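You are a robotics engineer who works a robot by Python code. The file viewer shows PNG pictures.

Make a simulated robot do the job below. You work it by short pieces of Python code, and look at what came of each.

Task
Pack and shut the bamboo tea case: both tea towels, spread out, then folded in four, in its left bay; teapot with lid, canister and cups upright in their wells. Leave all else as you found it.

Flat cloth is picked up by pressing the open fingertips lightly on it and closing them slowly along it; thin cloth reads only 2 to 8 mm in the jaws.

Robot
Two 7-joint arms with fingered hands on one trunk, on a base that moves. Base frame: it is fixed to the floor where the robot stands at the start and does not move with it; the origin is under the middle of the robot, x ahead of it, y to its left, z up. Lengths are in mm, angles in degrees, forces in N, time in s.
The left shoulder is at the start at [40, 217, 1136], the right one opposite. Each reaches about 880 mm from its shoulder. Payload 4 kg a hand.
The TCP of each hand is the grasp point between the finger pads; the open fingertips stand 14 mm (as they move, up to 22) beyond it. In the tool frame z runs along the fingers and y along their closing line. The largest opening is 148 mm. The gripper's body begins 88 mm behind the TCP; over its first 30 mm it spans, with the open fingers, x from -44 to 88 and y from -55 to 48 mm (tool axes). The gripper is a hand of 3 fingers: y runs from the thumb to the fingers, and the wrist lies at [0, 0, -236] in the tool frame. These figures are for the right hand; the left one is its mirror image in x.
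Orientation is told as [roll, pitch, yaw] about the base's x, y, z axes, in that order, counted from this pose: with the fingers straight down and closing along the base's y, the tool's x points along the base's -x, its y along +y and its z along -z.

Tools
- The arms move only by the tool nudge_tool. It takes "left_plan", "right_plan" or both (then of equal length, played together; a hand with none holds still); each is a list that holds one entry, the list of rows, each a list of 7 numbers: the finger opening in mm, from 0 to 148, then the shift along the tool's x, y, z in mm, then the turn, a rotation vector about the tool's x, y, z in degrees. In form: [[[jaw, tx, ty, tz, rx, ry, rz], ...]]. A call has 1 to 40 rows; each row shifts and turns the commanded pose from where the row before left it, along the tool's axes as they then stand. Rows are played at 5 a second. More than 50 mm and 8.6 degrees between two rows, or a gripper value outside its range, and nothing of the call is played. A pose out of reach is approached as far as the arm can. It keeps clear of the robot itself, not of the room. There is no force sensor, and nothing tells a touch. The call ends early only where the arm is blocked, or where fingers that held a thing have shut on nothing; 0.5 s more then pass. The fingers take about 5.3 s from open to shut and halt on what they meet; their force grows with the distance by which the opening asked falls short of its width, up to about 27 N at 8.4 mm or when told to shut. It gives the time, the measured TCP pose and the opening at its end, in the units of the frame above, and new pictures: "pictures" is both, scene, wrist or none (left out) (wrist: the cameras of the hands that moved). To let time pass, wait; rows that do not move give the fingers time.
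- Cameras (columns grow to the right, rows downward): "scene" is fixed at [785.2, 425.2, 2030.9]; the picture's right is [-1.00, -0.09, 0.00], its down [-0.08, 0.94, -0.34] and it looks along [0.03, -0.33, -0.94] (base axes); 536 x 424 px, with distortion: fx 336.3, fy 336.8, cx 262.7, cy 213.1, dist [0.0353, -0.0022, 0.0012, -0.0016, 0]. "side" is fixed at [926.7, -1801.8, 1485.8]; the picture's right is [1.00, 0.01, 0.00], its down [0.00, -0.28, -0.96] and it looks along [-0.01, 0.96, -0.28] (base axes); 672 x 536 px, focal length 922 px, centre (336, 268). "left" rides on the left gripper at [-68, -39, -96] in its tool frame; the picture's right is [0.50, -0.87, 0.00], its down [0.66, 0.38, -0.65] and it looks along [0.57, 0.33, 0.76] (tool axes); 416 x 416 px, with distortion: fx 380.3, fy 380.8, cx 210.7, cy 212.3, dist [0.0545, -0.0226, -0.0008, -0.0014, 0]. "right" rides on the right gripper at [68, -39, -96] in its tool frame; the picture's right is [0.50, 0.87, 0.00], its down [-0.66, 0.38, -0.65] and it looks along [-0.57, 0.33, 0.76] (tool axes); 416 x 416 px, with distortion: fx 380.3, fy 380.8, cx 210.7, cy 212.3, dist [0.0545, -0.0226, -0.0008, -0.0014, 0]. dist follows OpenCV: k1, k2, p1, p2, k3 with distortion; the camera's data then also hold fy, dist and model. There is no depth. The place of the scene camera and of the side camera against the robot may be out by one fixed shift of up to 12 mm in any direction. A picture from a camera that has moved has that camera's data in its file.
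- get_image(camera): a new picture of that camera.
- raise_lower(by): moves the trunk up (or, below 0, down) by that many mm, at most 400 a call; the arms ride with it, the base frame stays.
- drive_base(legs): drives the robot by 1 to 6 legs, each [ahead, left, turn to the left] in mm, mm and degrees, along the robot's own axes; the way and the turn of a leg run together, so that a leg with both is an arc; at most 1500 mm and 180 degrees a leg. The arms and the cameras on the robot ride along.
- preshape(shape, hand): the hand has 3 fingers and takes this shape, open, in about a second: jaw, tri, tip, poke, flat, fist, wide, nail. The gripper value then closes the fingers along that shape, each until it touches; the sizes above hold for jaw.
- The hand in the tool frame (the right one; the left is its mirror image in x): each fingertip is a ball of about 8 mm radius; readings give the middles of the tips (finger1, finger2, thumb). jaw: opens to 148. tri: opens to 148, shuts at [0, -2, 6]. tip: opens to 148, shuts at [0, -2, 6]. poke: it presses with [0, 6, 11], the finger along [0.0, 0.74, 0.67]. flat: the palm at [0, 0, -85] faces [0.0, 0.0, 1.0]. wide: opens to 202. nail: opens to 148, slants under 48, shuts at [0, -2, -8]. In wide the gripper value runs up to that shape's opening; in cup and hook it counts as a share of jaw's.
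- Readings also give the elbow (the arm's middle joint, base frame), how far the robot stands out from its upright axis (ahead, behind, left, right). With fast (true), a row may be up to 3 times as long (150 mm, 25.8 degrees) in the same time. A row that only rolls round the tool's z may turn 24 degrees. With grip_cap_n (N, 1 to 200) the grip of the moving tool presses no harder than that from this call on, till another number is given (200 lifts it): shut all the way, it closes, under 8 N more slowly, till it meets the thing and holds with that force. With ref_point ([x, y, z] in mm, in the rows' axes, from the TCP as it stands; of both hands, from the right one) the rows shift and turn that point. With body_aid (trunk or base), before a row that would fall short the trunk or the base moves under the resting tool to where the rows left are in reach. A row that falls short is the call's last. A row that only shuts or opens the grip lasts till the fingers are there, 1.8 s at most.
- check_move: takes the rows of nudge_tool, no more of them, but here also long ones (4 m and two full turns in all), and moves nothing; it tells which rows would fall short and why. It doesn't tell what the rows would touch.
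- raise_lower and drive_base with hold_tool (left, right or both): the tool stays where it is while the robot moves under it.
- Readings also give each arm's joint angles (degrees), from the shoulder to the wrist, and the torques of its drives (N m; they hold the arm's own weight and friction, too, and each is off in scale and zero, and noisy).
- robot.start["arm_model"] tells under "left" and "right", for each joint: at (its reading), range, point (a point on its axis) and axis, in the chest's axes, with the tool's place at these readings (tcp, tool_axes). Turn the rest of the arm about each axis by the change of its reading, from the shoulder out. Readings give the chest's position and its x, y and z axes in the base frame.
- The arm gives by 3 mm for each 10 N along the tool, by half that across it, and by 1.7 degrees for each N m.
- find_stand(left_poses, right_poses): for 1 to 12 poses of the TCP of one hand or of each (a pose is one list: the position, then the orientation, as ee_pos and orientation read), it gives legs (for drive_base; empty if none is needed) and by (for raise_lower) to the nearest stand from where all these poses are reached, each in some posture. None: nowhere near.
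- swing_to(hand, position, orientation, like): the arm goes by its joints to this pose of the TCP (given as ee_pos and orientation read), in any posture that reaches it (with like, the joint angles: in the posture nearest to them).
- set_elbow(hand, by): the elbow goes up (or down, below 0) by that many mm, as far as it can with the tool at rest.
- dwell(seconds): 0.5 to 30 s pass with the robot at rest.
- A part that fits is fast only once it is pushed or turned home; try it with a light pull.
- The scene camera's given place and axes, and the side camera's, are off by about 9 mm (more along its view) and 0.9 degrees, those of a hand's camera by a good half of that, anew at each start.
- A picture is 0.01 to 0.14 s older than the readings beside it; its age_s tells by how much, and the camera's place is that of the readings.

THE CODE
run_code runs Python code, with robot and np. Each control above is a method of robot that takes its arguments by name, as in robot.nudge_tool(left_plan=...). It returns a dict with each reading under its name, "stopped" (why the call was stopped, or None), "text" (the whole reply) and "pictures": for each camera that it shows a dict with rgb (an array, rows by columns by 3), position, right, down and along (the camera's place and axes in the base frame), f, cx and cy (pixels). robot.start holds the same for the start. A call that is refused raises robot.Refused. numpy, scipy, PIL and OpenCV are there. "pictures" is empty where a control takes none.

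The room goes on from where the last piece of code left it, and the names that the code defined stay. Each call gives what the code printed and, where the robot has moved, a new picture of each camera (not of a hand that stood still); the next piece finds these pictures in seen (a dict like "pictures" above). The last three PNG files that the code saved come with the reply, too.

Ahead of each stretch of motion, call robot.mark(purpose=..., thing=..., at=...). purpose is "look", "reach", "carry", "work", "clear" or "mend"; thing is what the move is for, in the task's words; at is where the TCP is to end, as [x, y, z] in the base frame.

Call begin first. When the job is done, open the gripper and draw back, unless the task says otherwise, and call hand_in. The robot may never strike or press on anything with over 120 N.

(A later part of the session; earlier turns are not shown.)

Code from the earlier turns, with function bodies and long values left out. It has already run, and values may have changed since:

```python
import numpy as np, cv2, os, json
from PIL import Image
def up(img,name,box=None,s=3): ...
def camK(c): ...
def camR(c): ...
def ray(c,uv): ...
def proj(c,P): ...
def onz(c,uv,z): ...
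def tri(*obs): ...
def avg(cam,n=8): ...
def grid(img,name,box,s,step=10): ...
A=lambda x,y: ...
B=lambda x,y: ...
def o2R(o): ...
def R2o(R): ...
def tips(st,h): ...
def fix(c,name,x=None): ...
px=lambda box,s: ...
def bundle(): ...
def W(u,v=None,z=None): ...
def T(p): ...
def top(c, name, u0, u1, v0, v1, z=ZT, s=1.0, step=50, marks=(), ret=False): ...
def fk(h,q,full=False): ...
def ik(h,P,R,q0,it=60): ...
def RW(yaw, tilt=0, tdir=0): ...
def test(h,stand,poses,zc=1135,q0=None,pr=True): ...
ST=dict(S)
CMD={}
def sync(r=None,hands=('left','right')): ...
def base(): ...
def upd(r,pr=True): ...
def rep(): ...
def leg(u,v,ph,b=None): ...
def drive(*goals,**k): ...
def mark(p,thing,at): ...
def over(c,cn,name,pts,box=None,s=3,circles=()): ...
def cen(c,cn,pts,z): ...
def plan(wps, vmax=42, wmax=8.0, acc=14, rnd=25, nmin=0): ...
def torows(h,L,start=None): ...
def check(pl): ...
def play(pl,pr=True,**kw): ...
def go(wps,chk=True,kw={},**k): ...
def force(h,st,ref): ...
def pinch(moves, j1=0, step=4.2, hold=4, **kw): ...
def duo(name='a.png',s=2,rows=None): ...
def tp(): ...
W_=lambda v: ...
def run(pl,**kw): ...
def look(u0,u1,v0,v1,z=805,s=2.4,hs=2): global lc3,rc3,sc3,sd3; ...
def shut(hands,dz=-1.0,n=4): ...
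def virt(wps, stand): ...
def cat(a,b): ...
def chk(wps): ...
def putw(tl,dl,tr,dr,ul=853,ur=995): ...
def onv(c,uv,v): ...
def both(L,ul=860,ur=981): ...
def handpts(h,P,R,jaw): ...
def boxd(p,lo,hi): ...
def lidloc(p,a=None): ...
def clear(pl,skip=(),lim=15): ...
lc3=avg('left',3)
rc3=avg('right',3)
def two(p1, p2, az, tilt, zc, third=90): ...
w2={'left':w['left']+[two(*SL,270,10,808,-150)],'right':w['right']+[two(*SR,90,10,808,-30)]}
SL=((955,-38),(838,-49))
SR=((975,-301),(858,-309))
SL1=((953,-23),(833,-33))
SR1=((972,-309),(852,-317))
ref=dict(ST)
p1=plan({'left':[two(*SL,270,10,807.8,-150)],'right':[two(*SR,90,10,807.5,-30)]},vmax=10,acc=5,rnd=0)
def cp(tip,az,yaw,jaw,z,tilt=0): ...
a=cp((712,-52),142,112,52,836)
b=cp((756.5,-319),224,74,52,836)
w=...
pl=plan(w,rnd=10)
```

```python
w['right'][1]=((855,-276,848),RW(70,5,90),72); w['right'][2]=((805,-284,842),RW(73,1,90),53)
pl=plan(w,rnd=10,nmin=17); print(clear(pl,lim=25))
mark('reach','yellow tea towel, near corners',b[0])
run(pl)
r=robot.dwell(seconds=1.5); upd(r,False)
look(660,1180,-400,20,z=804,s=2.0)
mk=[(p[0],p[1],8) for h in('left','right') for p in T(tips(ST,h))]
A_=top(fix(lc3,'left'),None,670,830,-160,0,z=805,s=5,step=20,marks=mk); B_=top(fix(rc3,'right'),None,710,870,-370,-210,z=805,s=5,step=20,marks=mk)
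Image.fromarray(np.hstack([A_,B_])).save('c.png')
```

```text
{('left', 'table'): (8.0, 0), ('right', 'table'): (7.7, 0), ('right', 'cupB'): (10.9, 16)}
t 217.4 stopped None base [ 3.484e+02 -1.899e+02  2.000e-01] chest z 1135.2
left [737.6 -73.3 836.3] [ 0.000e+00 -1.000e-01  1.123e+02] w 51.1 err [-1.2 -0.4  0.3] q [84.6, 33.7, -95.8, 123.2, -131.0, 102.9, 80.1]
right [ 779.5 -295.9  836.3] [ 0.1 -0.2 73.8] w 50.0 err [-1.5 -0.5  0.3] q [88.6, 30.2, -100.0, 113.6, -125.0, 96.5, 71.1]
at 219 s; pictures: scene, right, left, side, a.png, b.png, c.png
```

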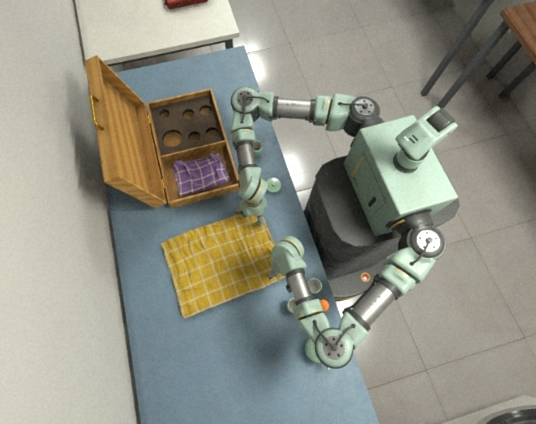

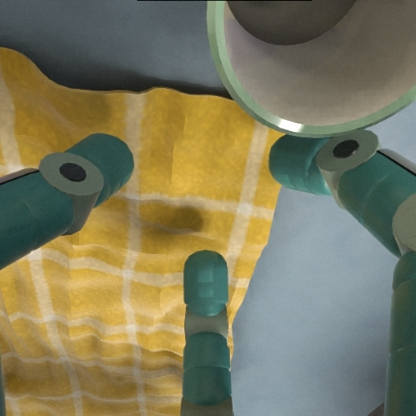

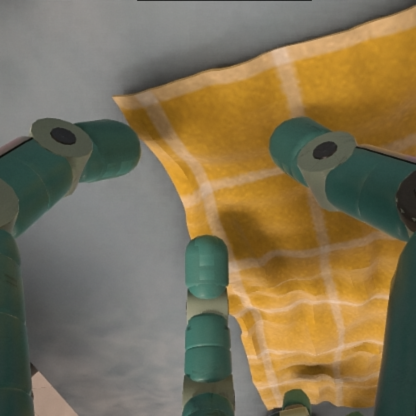

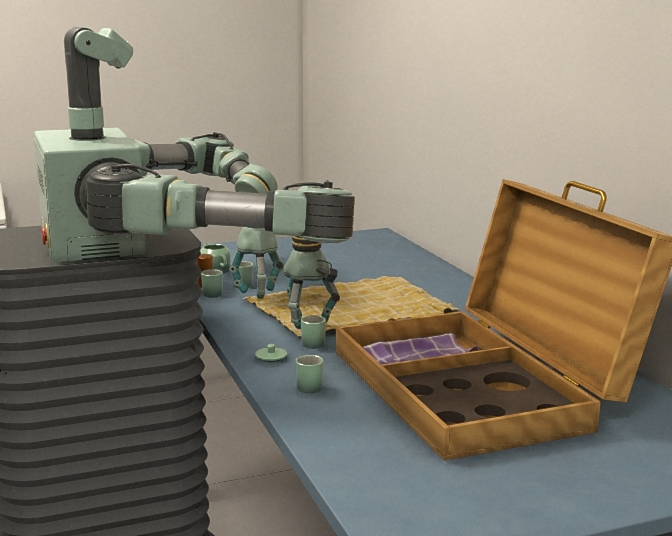

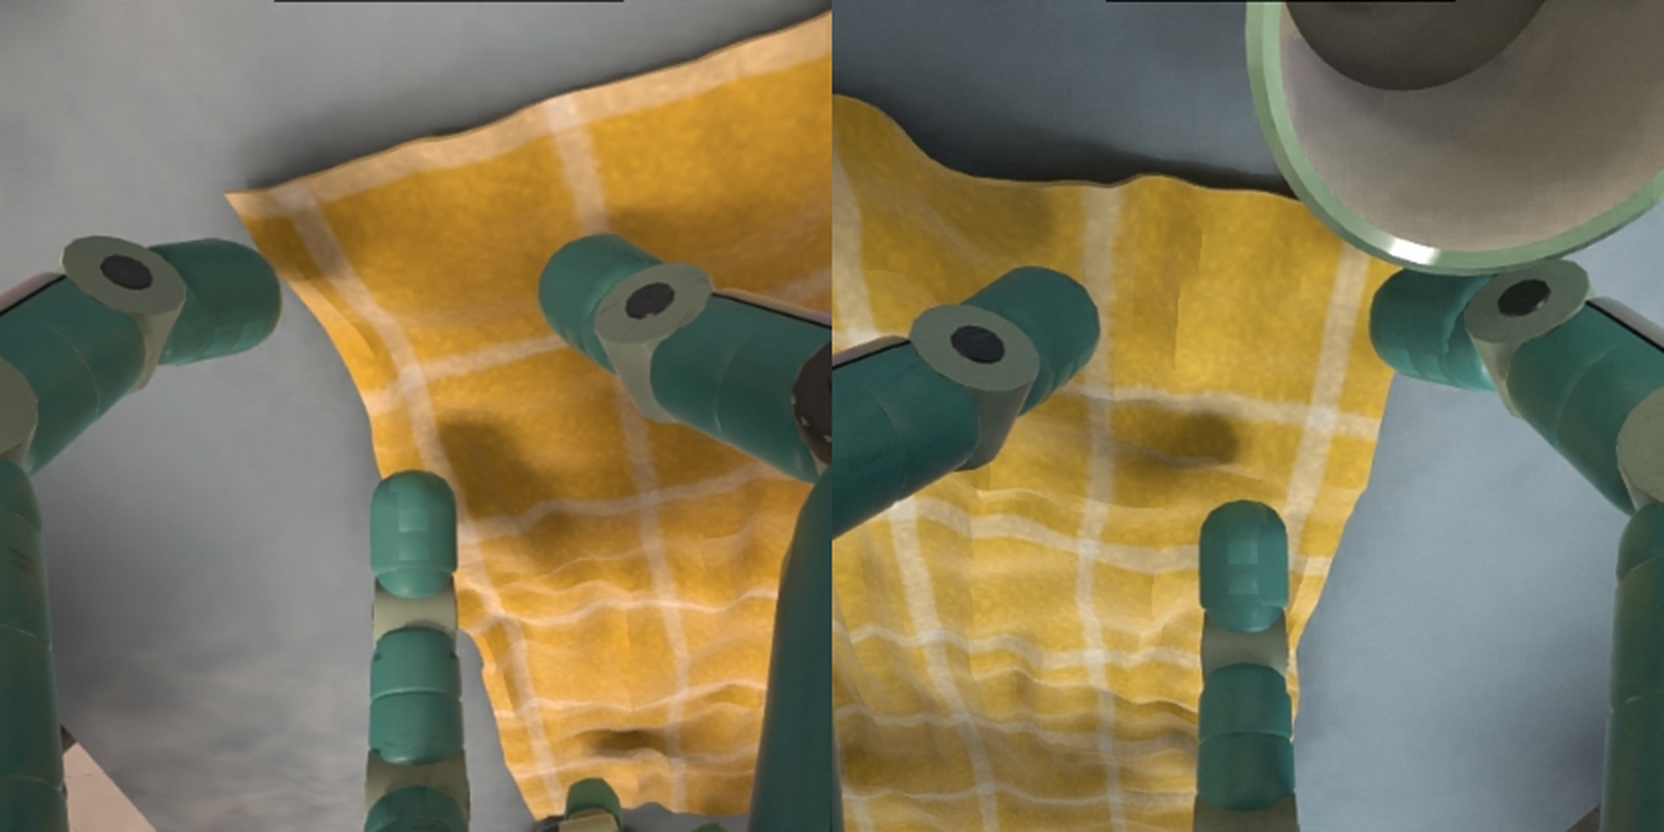

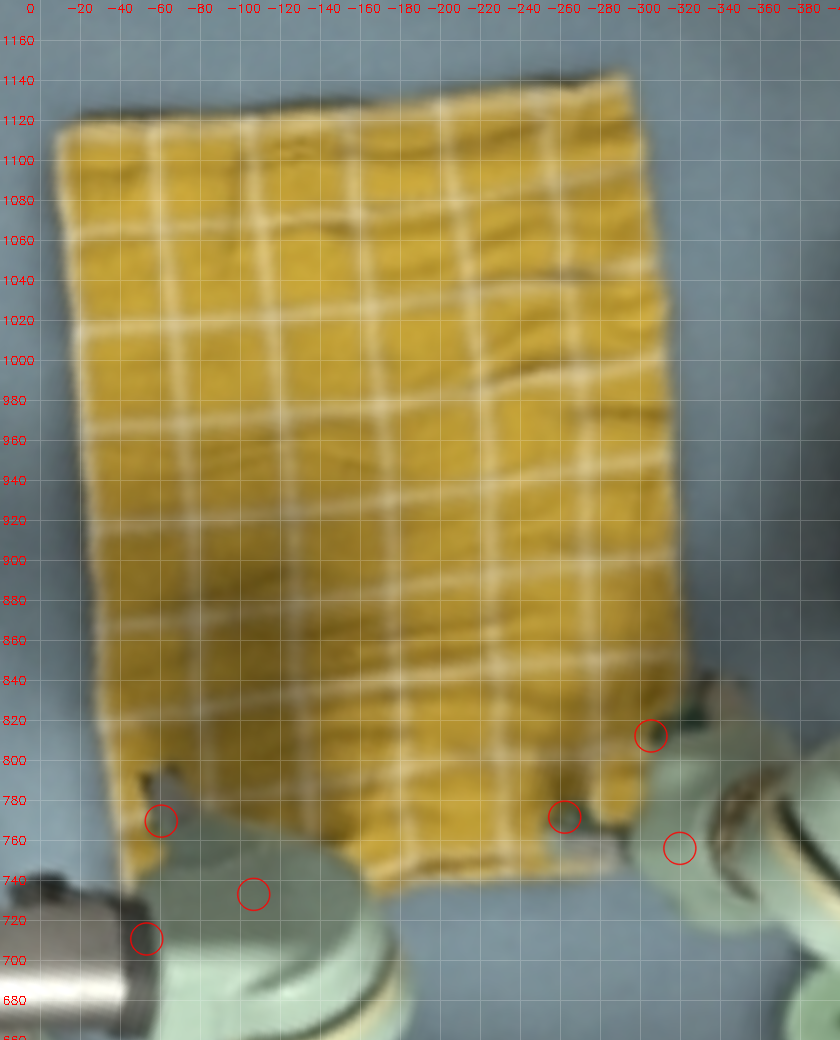

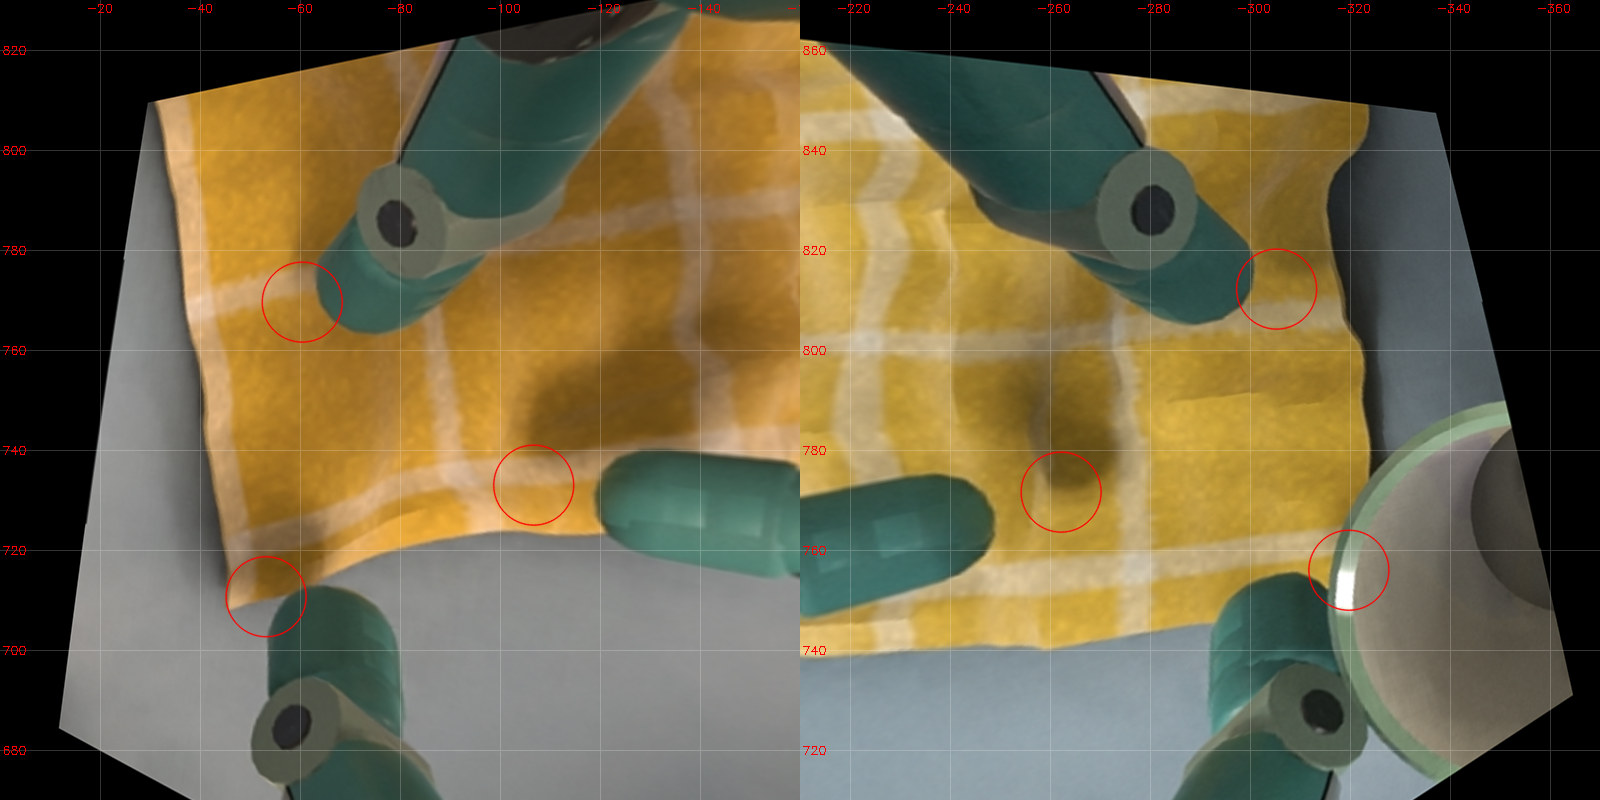

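```python
a=cp((716.3,-51.5),142,112,52,812.5); b=cp((757,-318.3),224,74,52,812.5)
ref=dict(ST)
run(plan({'left':[a],'right':[b]},vmax=10,acc=5,rnd=0))
print([force(h,ST,ref) for h in('left','right')]); print(np.round([T(tips(ST,h)) for h in('left','right')],1))
mark('work','yellow tea towel, spread out',b[0]+[-16,0,0])
run(plan({'left':[(a[0]+[-9,9,0],)],'right':[(b[0]+[-16,-1,0],)]},vmax=7,acc=4,rnd=0))
print([force(h,ST,ref) for h in('left','right')])
look(660,1180,-400,20,z=804,s=2.0)
mk=[(p[0],p[1],8) for h in('left','right') for p in T(tips(ST,h))]
A_=top(fix(lc3,'left'),None,660,820,-160,0,z=803,s=5,step=20,marks=mk); B_=top(fix(rc3,'right'),None,700,860,-370,-210,z=803,s=5,step=20,marks=mk)
Image.fromarray(np.hstack([A_,B_])).save('c.png')
```

```text
t 220.3 stopped None base [ 3.484e+02 -1.899e+02  2.000e-01] chest z 1135.4
left [741.6 -73.5 815.3] [1.000e-01 0.000e+00 1.123e+02] w 51.8 err [-1.5 -1.1  2.8] q [82.2, 33.4, -97.0, 121.0, -132.8, 101.0, 79.5]
right [ 779.4 -295.1  816.2] [-0.1 -0.3 73.8] w 52.1 err [-2.1 -0.4  3.7] q [86.2, 29.8, -100.9, 112.5, -126.9, 94.8, 71.6]
[array([-1.1,  0.7,  5.9]), array([-0.8, -1.5,  8. ])]
[[[ 714.7  -53.3  809.6]
  [ 736.3 -107.5  809.7]
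  [ 773.6  -60.5  810. ]]

 [[ 755.9 -319.   810.3]
  [ 771.5 -261.5  809.9]
  [ 812.1 -304.6  810.2]]]
t 221.6 stopped None base [ 3.484e+02 -1.899e+02  2.000e-01] chest z 1135.3
left [734.1 -65.7 815.7] [  0.    0.3 112.3] w 51.1 err [-0.  -2.3  3.2] q [82.0, 35.1, -97.0, 123.4, -133.4, 100.8, 80.2]
right [ 764.8 -296.   815.9] [-0.2 -0.3 73.8] w 52.1 err [-0.7 -0.3  3.4] q [86.0, 30.4, -101.0, 116.0, -128.2, 95.4, 74.4]
[array([ 2. , -3.2,  7.9]), array([ 1.9, -0.1,  8.2])]
at 222 s; pictures: scene, right, left, side, a.png, b.png, c.png
```

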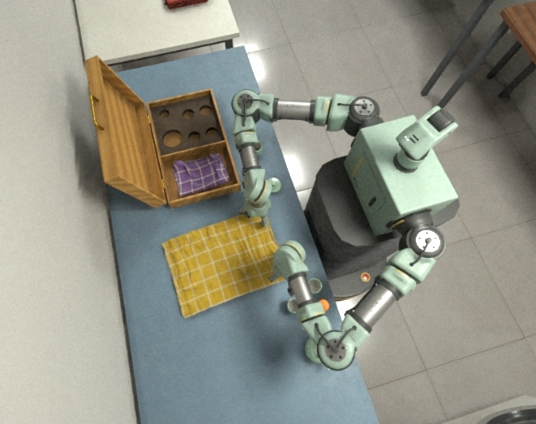

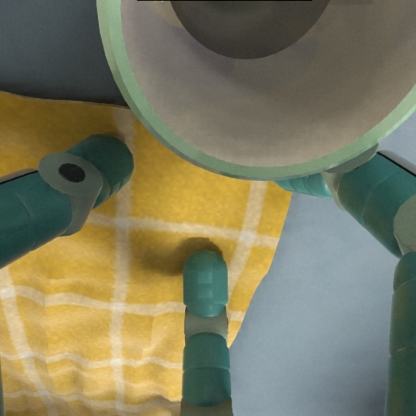

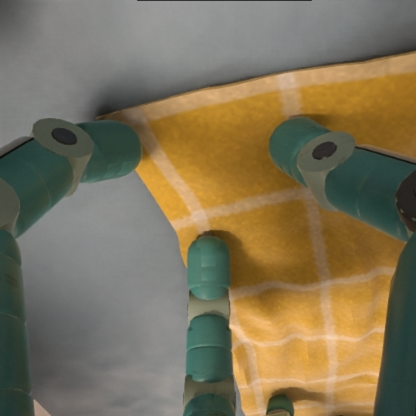

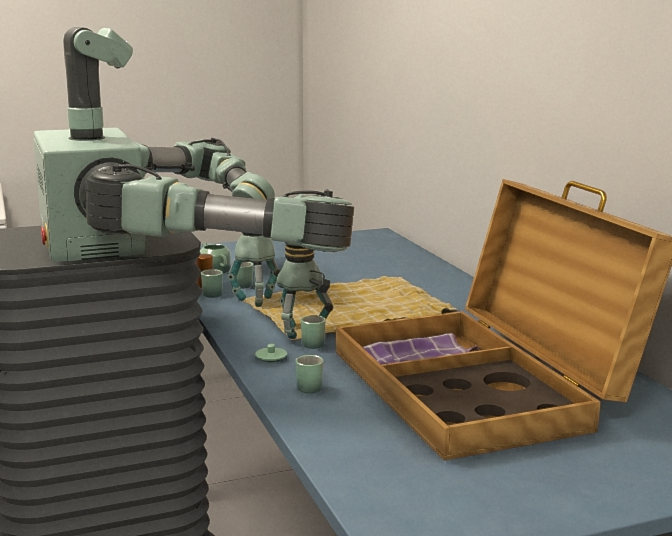

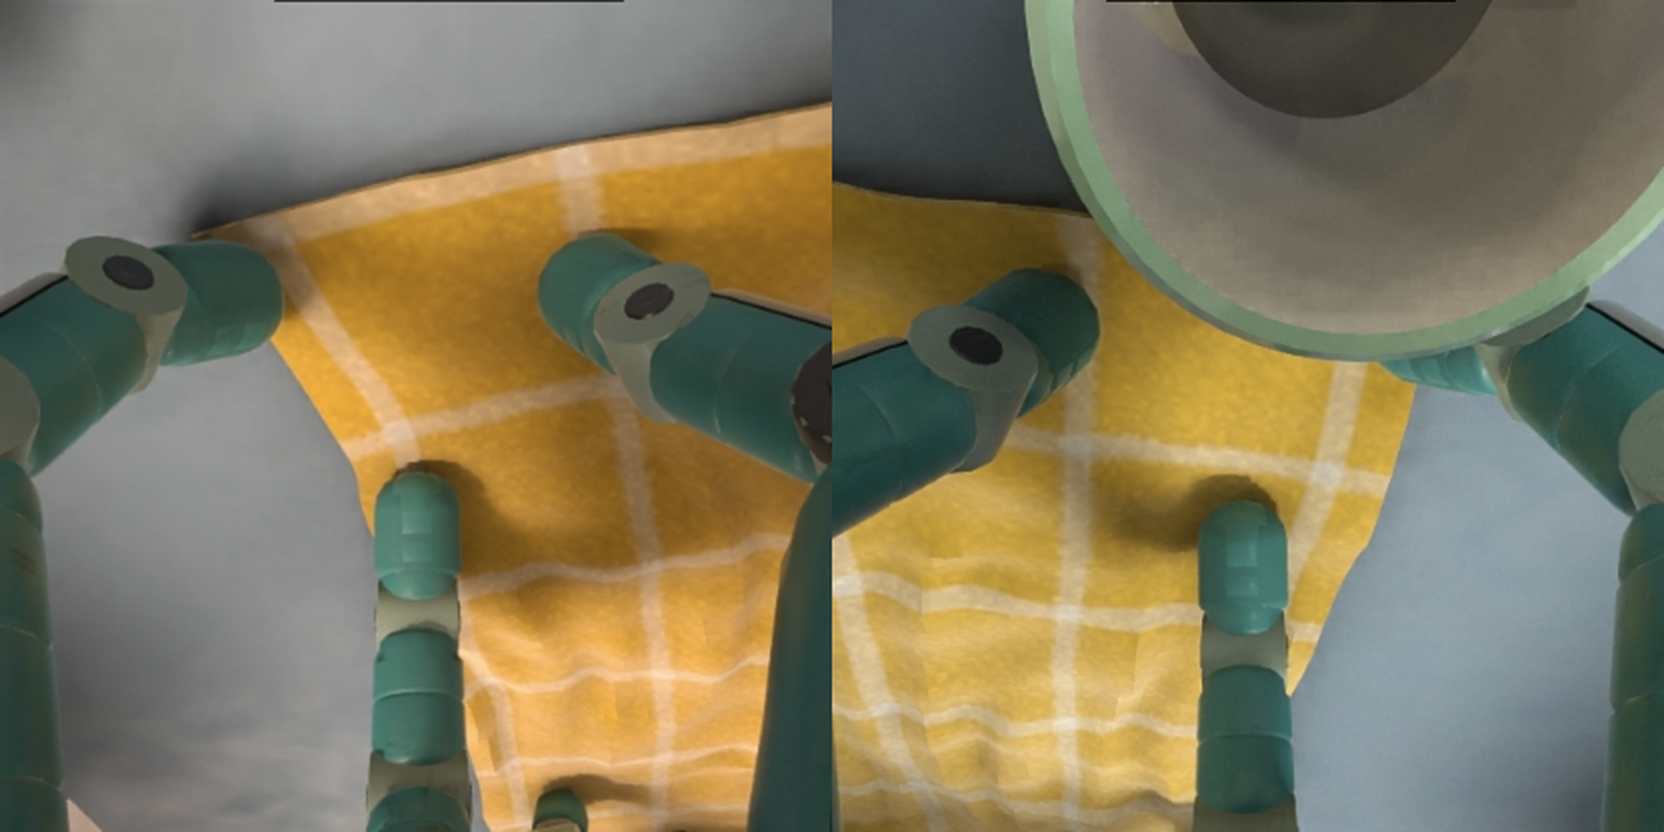

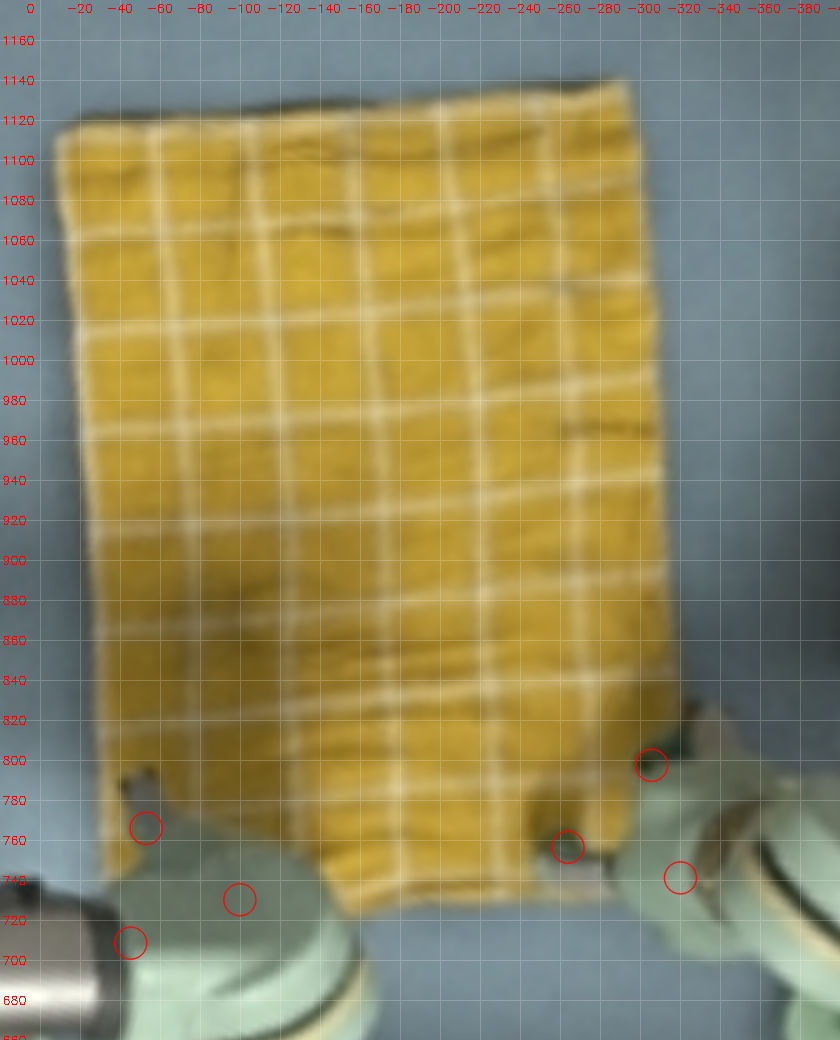

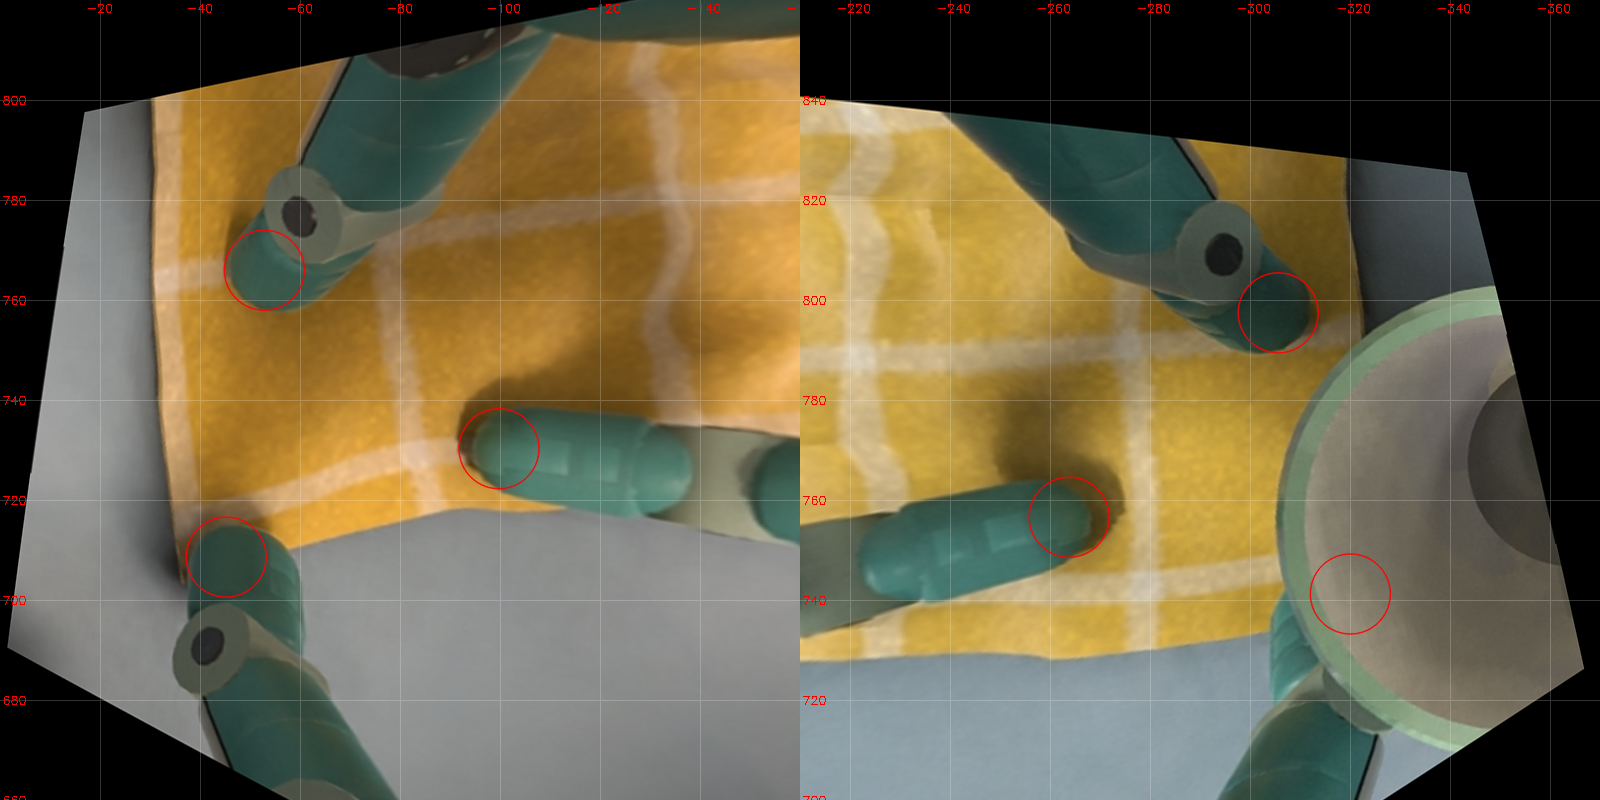

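```python
mark('work','yellow tea towel, first fold',CMD['right'][0]+[0,10,0])
pinch({'left':(0,-7,-1.5),'right':(0,10,-1.5)},j1=20,step=4.2,hold=2,grip_cap_n=6)
print([force(h,ST,ref) for h in('left','right')])
duo('a.png',2)
```

```text
t 224.0 stopped None base [ 3.484e+02 -1.899e+02  2.000e-01] chest z 1135.3
left [732.7 -71.4 813.1] [0.000e+00 1.000e-01 1.123e+02] w 26.9 err [-1.3 -1.   2.1] q [81.7, 34.0, -97.2, 123.2, -133.8, 101.1, 81.1]
right [ 763.9 -285.   813.9] [-0.1 -0.4 73.8] w 24.8 err [-1.5  0.7  2.9] q [85.5, 28.8, -100.7, 115.3, -128.4, 95.4, 75.3]
[array([ 1.4, -2.6,  3.7]), array([-0.1,  1.8,  6.1])]
at 224 s; pictures: scene, right, left, side, a.png
```

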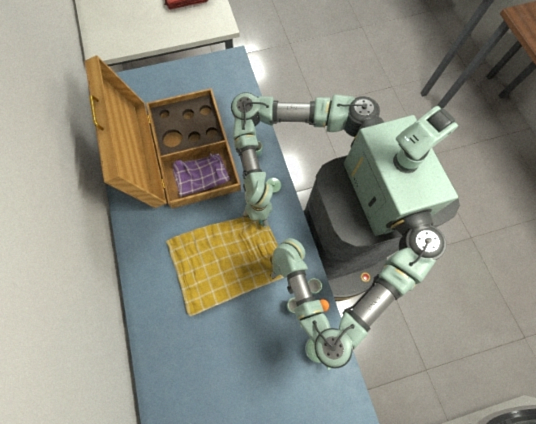

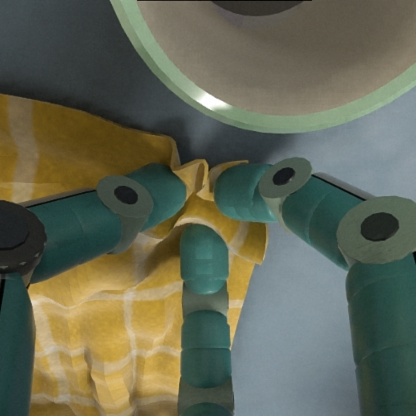

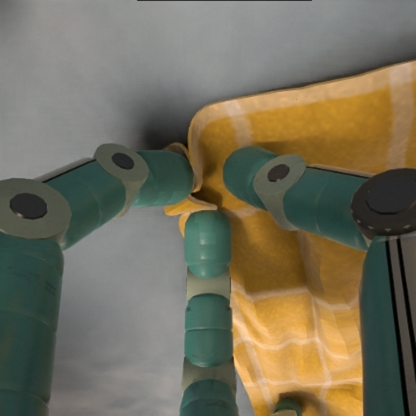

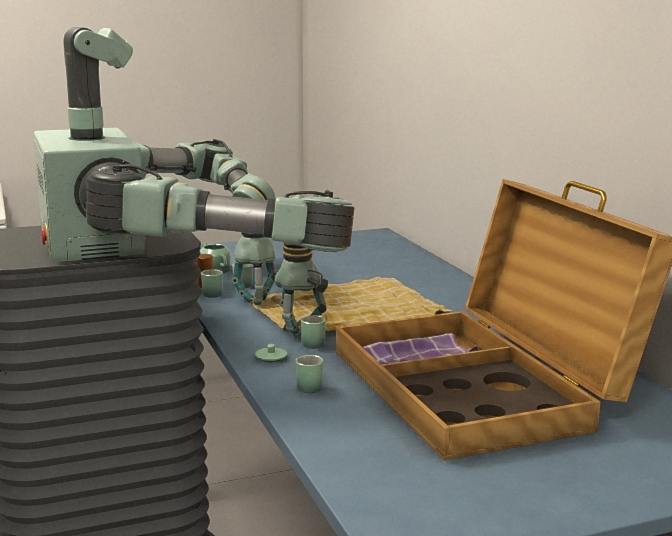

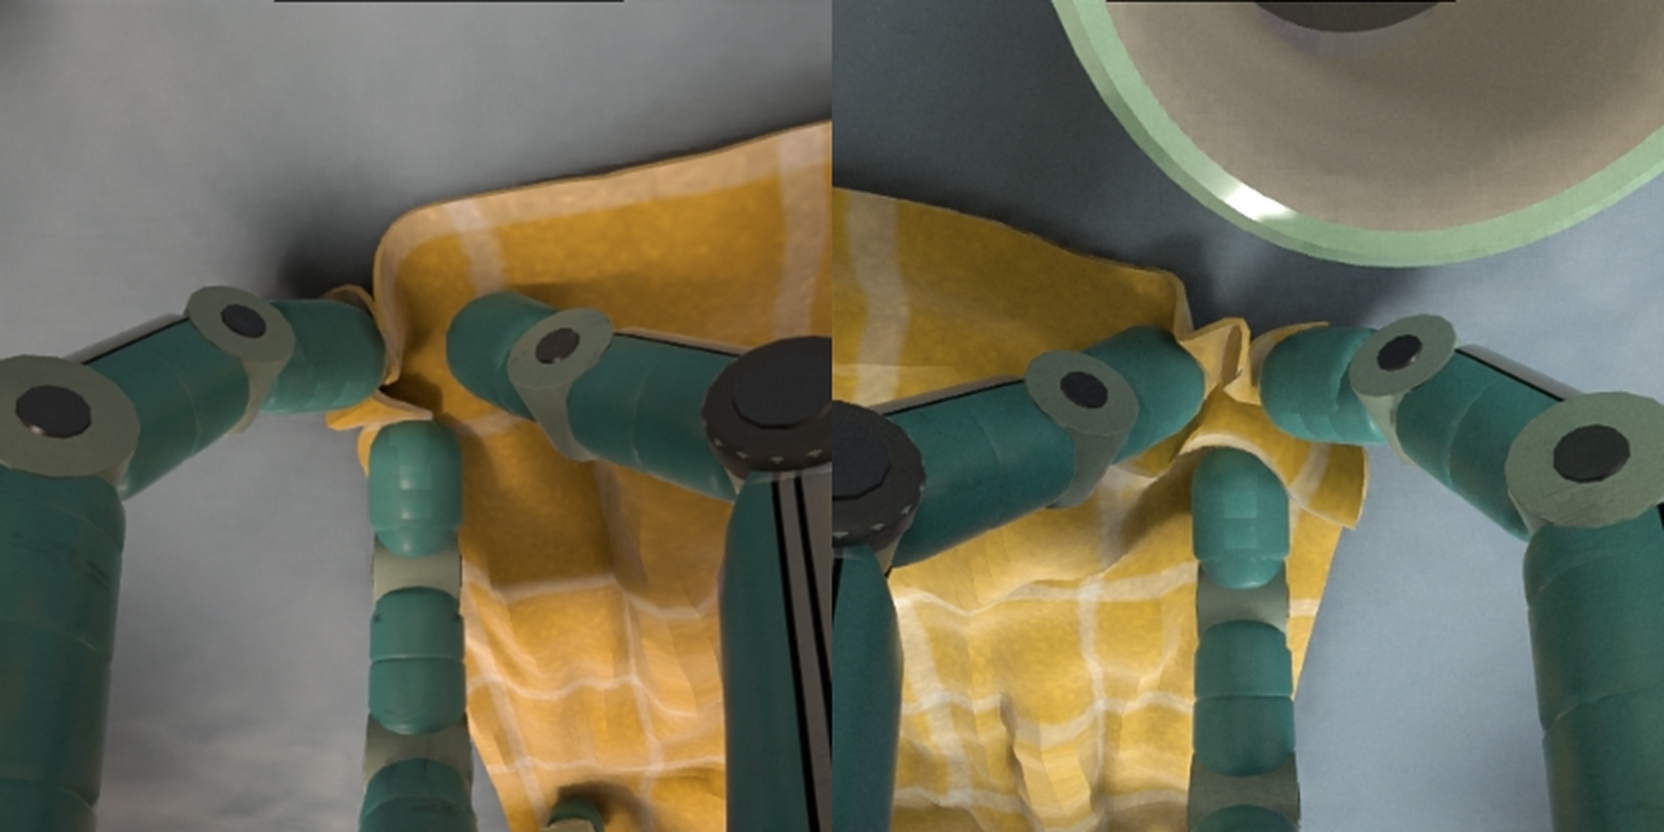

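```python
shut(['left','right'],dz=-0.5,n=6); rep()
duo('a.png',2)
```

```text
t 227.1 stopped None base [ 3.484e+02 -1.899e+02  2.000e-01] chest z 1135.3
left [733.2 -73.3 813.8] [ -0.    0.4 112.2] w 15.0 err [-0.9 -2.9  3.3] q [81.7, 33.9, -97.0, 123.0, -133.7, 100.9, 80.9]
right [ 763.6 -284.2  814.2] [ 0.  -0.7 73.9] w 18.2 err [-1.9  1.5  3.7] q [85.4, 28.8, -100.6, 115.2, -128.2, 95.3, 75.1]
at 227 s; pictures: scene, right, left, side, a.png
```

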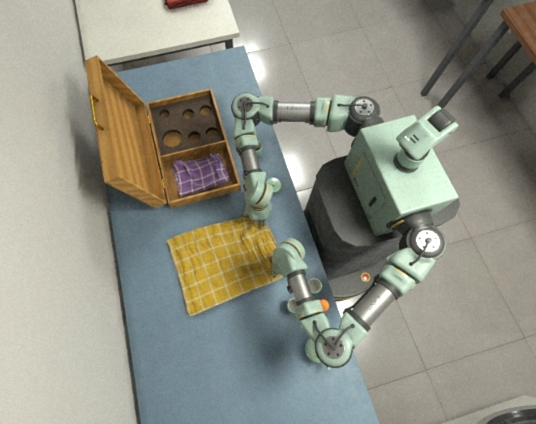

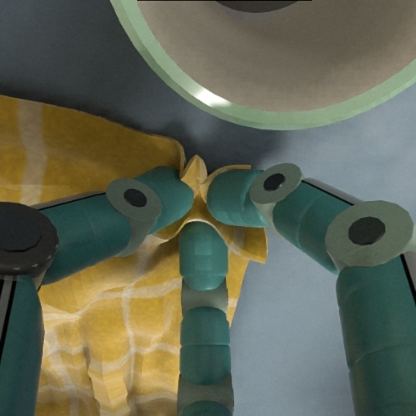

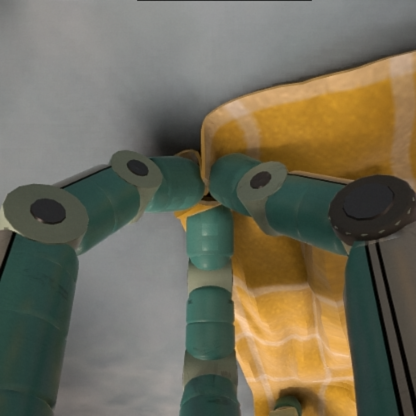

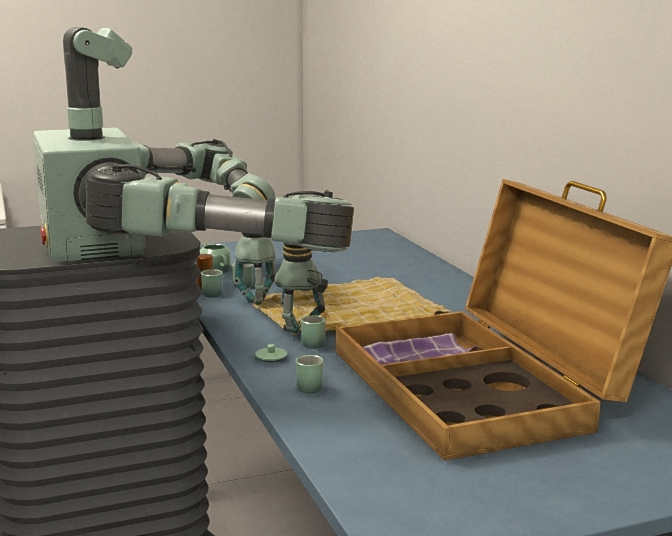

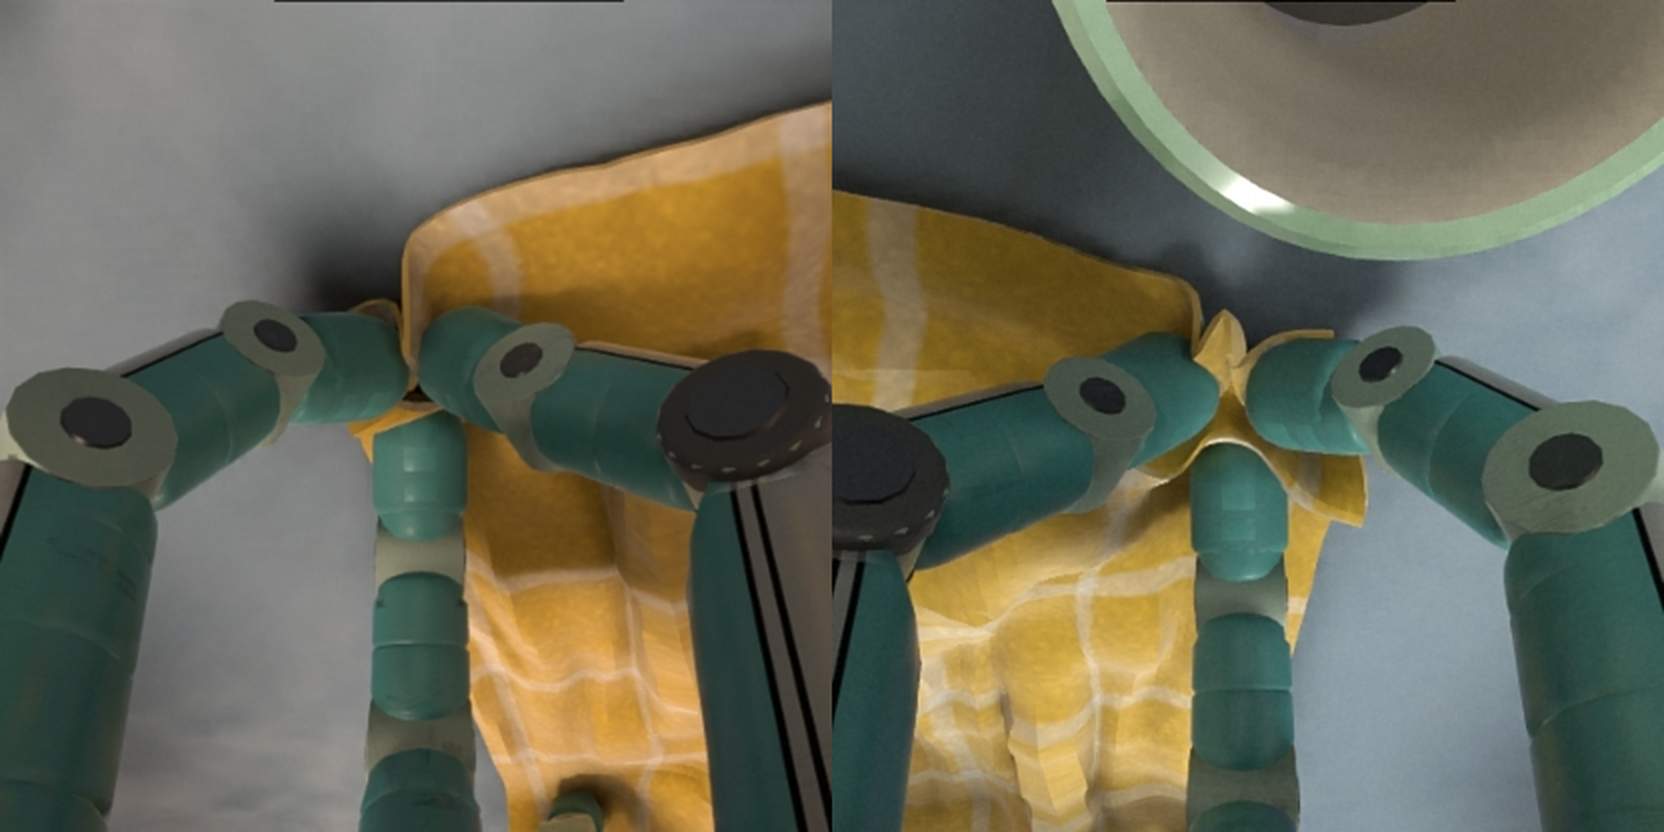

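```python
w={'left':[((737,-75,840),),((765,-62,960),),((785,-48,1120),),((785,-48,1205),)],
   'right':[((766,-282,840),),((780,-272,960),),((785,-260,1120),),((785,-260,1205),)]}
pl=plan(w,vmax=36,acc=8,rnd=20); print(clear(pl,lim=25),len(pl['left']))
mark('work','yellow tea towel, first fold',(785,-260,1205))
run(pl)
sd3=avg('side',3); sc3=avg('scene',3)
up(sd3['rgb'],'a.png',(180,100,480,380),4)
duo('b.png',2)
```

```text
{('left', 'table'): (3.6, 0), ('right', 'table'): (3.6, 0)} 15
t 230.5 stopped None base [ 3.484e+02 -1.899e+02  2.000e-01] chest z 1135.2
left [ 783.3  -48.7 1205.5] [1.000e-01 0.000e+00 1.118e+02] w 12.9 err [-1.7 -0.7  0.5] q [130.0, 29.0, -93.1, 88.9, -105.0, 134.9, 35.4]
right [ 782.2 -260.8 1206.1] [ 0.1 -0.3 73.8] w 10.5 err [-2.8 -0.8  1.1] q [129.8, 19.6, -92.5, 84.8, -99.9, 129.6, 38.5]
at 231 s; pictures: scene, right, left, side, a.png, b.png
```

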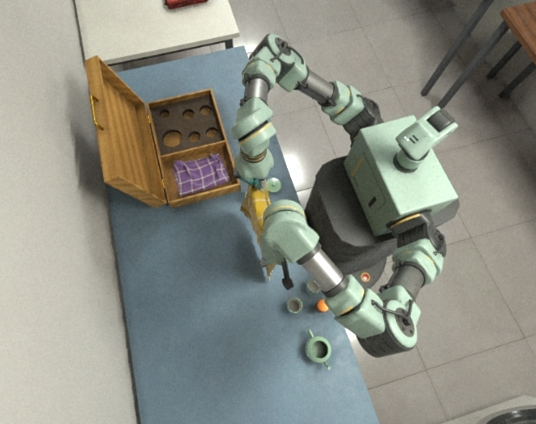

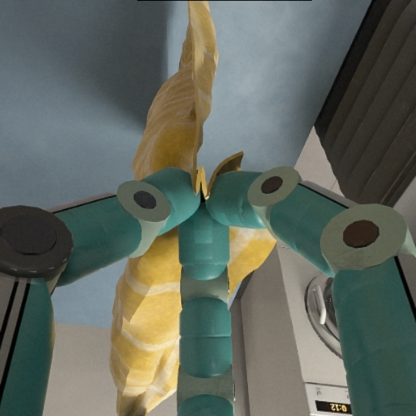

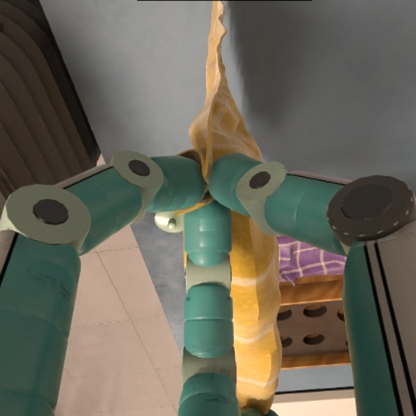

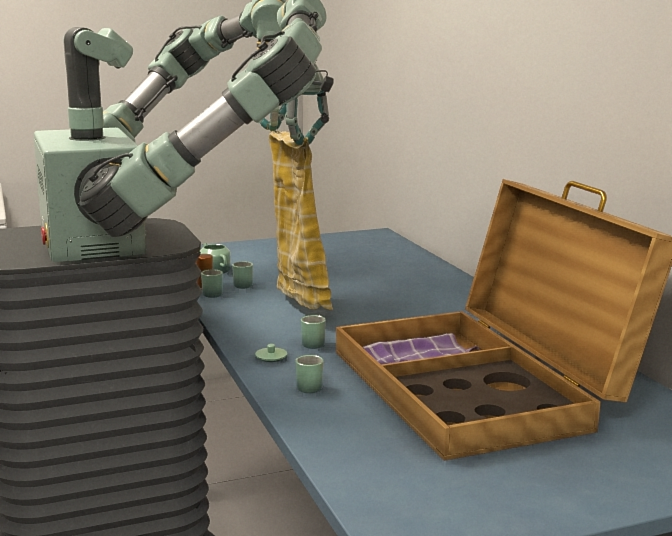

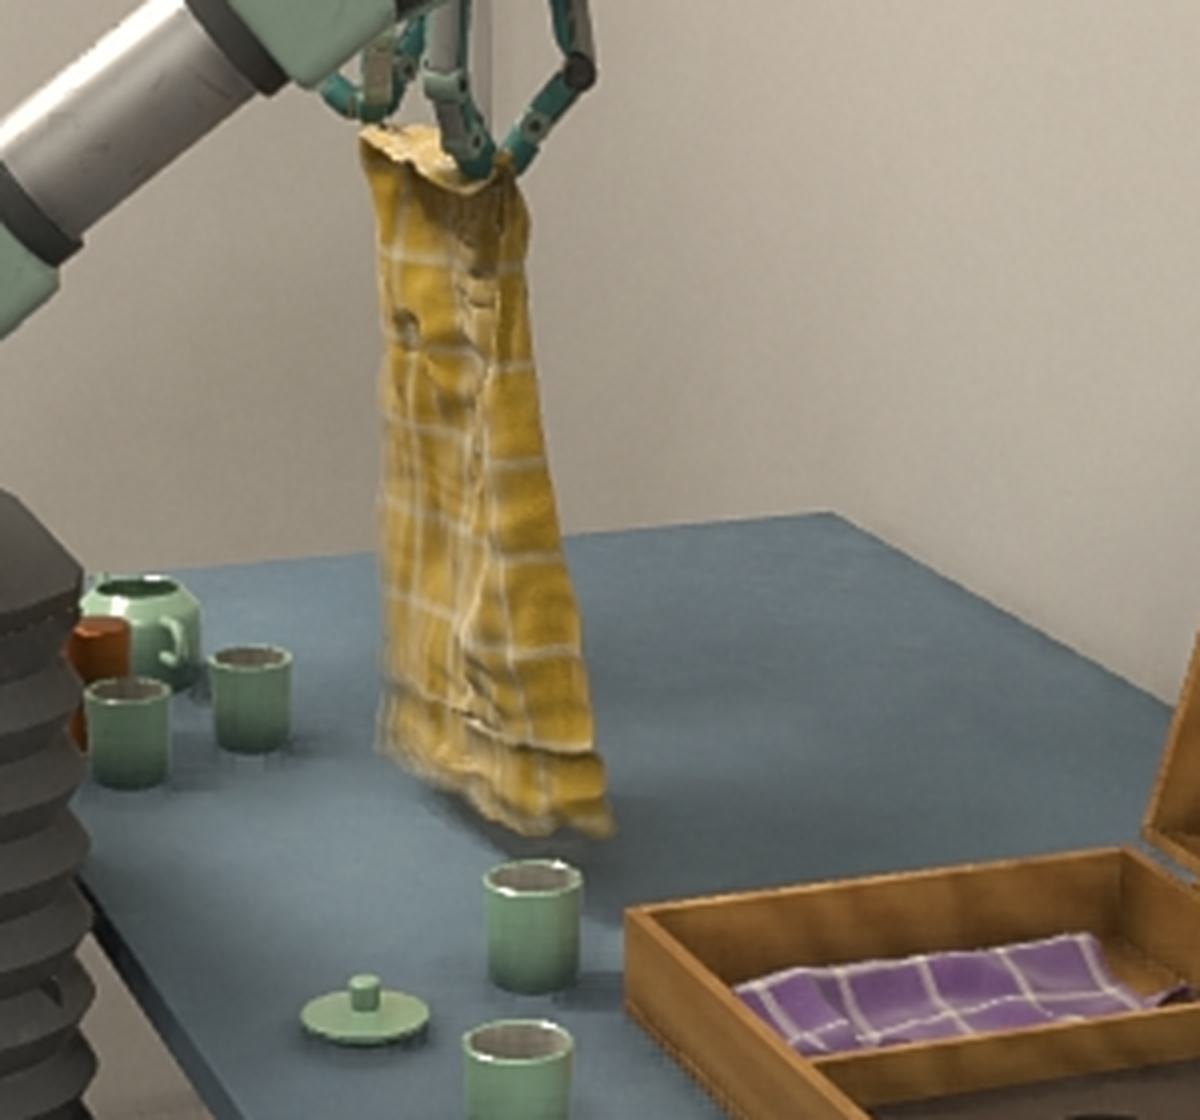

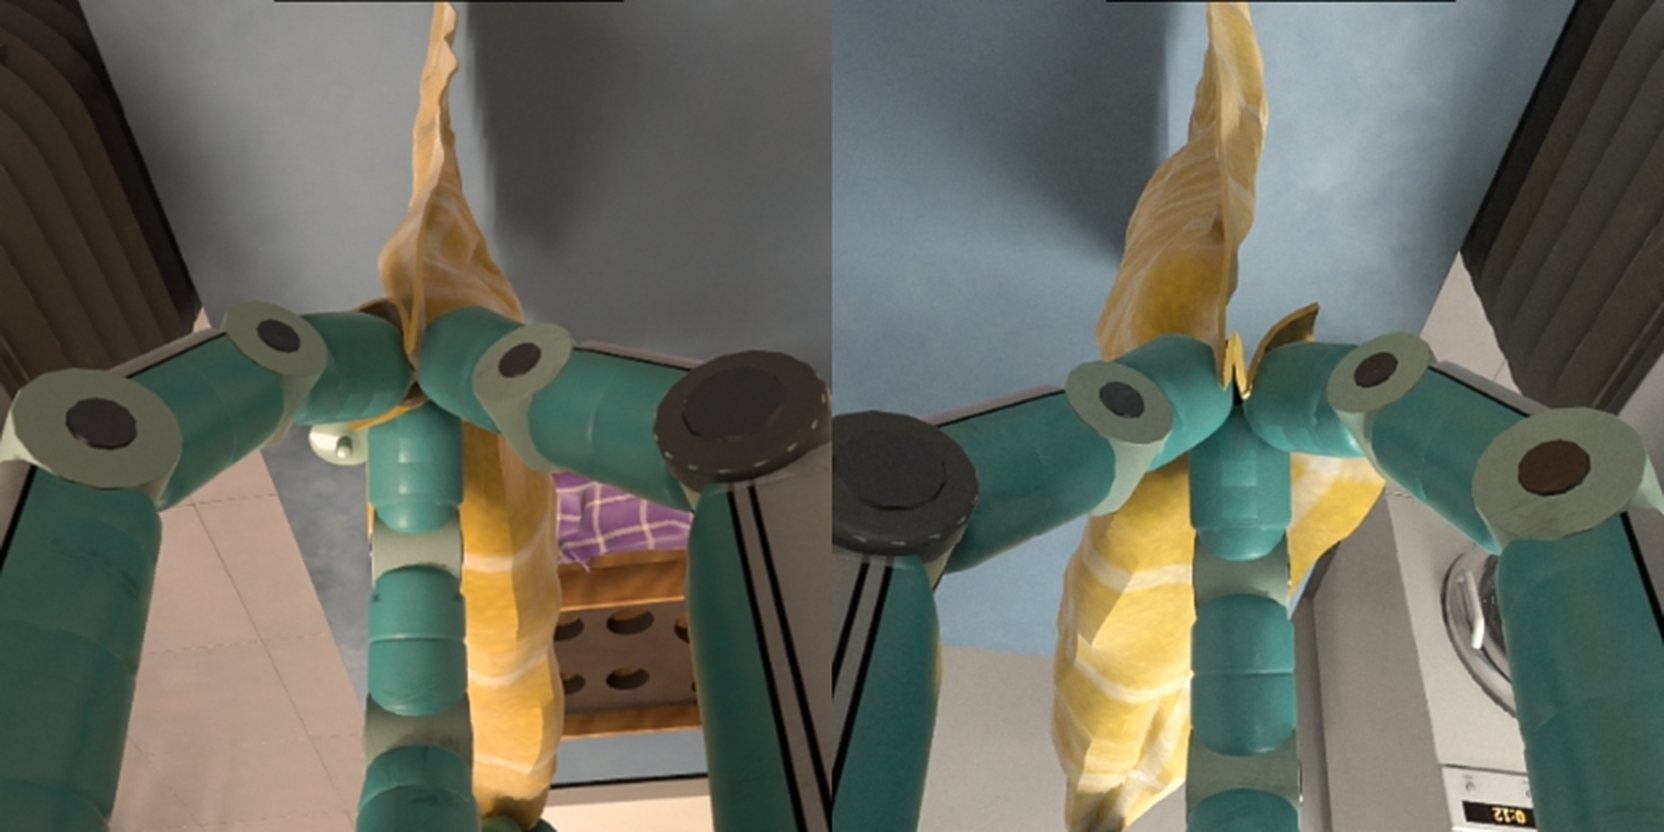

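```python
sd3=avg('side',5); sc3=avg('scene',3)
def vert(c,u0,u1,z0,z1,v,s=2,name=None):
    us=np.arange(u0,u1,1/s); zs=np.arange(z1,z0,-1/s); Z,U=np.meshgrid(zs,us,indexing='ij')
    p=proj(c,W(np.c_[U.ravel(),np.full(U.size,v),Z.ravel()]))
    a=cv2.remap(c['rgb'],p[:,0].reshape(U.shape).astype('f4'),p[:,1].reshape(U.shape).astype('f4'),cv2.INTER_CUBIC); b=a.copy()
    for u in np.arange(np.ceil(u0/20)*20,u1,20): cv2.line(b,(int((u-u0)*s),0),(int((u-u0)*s),b.shape[0]),(255,255,255),1)
    for z in np.arange(np.ceil(z0/20)*20,z1,20): cv2.line(b,(0,int((z1-z)*s)),(b.shape[1],int((z1-z)*s)),(255,255,255),1)
    a=(a*.8+b*.2).astype(np.uint8)
    for u in np.arange(np.ceil(u0/40)*40,u1,40): cv2.putText(a,'%d'%u,(int((u-u0)*s)-12,12),0,.4,(255,0,0),1)
    for z in np.arange(np.ceil(z0/20)*20,z1,20): cv2.putText(a,'%d'%z,(2,int((z1-z)*s)+4),0,.4,(255,0,0),1)
    return a
s_=fix(sd3,'side')
Image.fromarray(np.hstack([vert(s_,680,900,780,1240,-300,2.4),vert(s_,680,900,780,1240,-10,2.4)])).save('a.png')
up(sc3['rgb'],'b.png',(220,160,330,300),7)
```

```text
at 233 s; pictures: a.png, b.png
```

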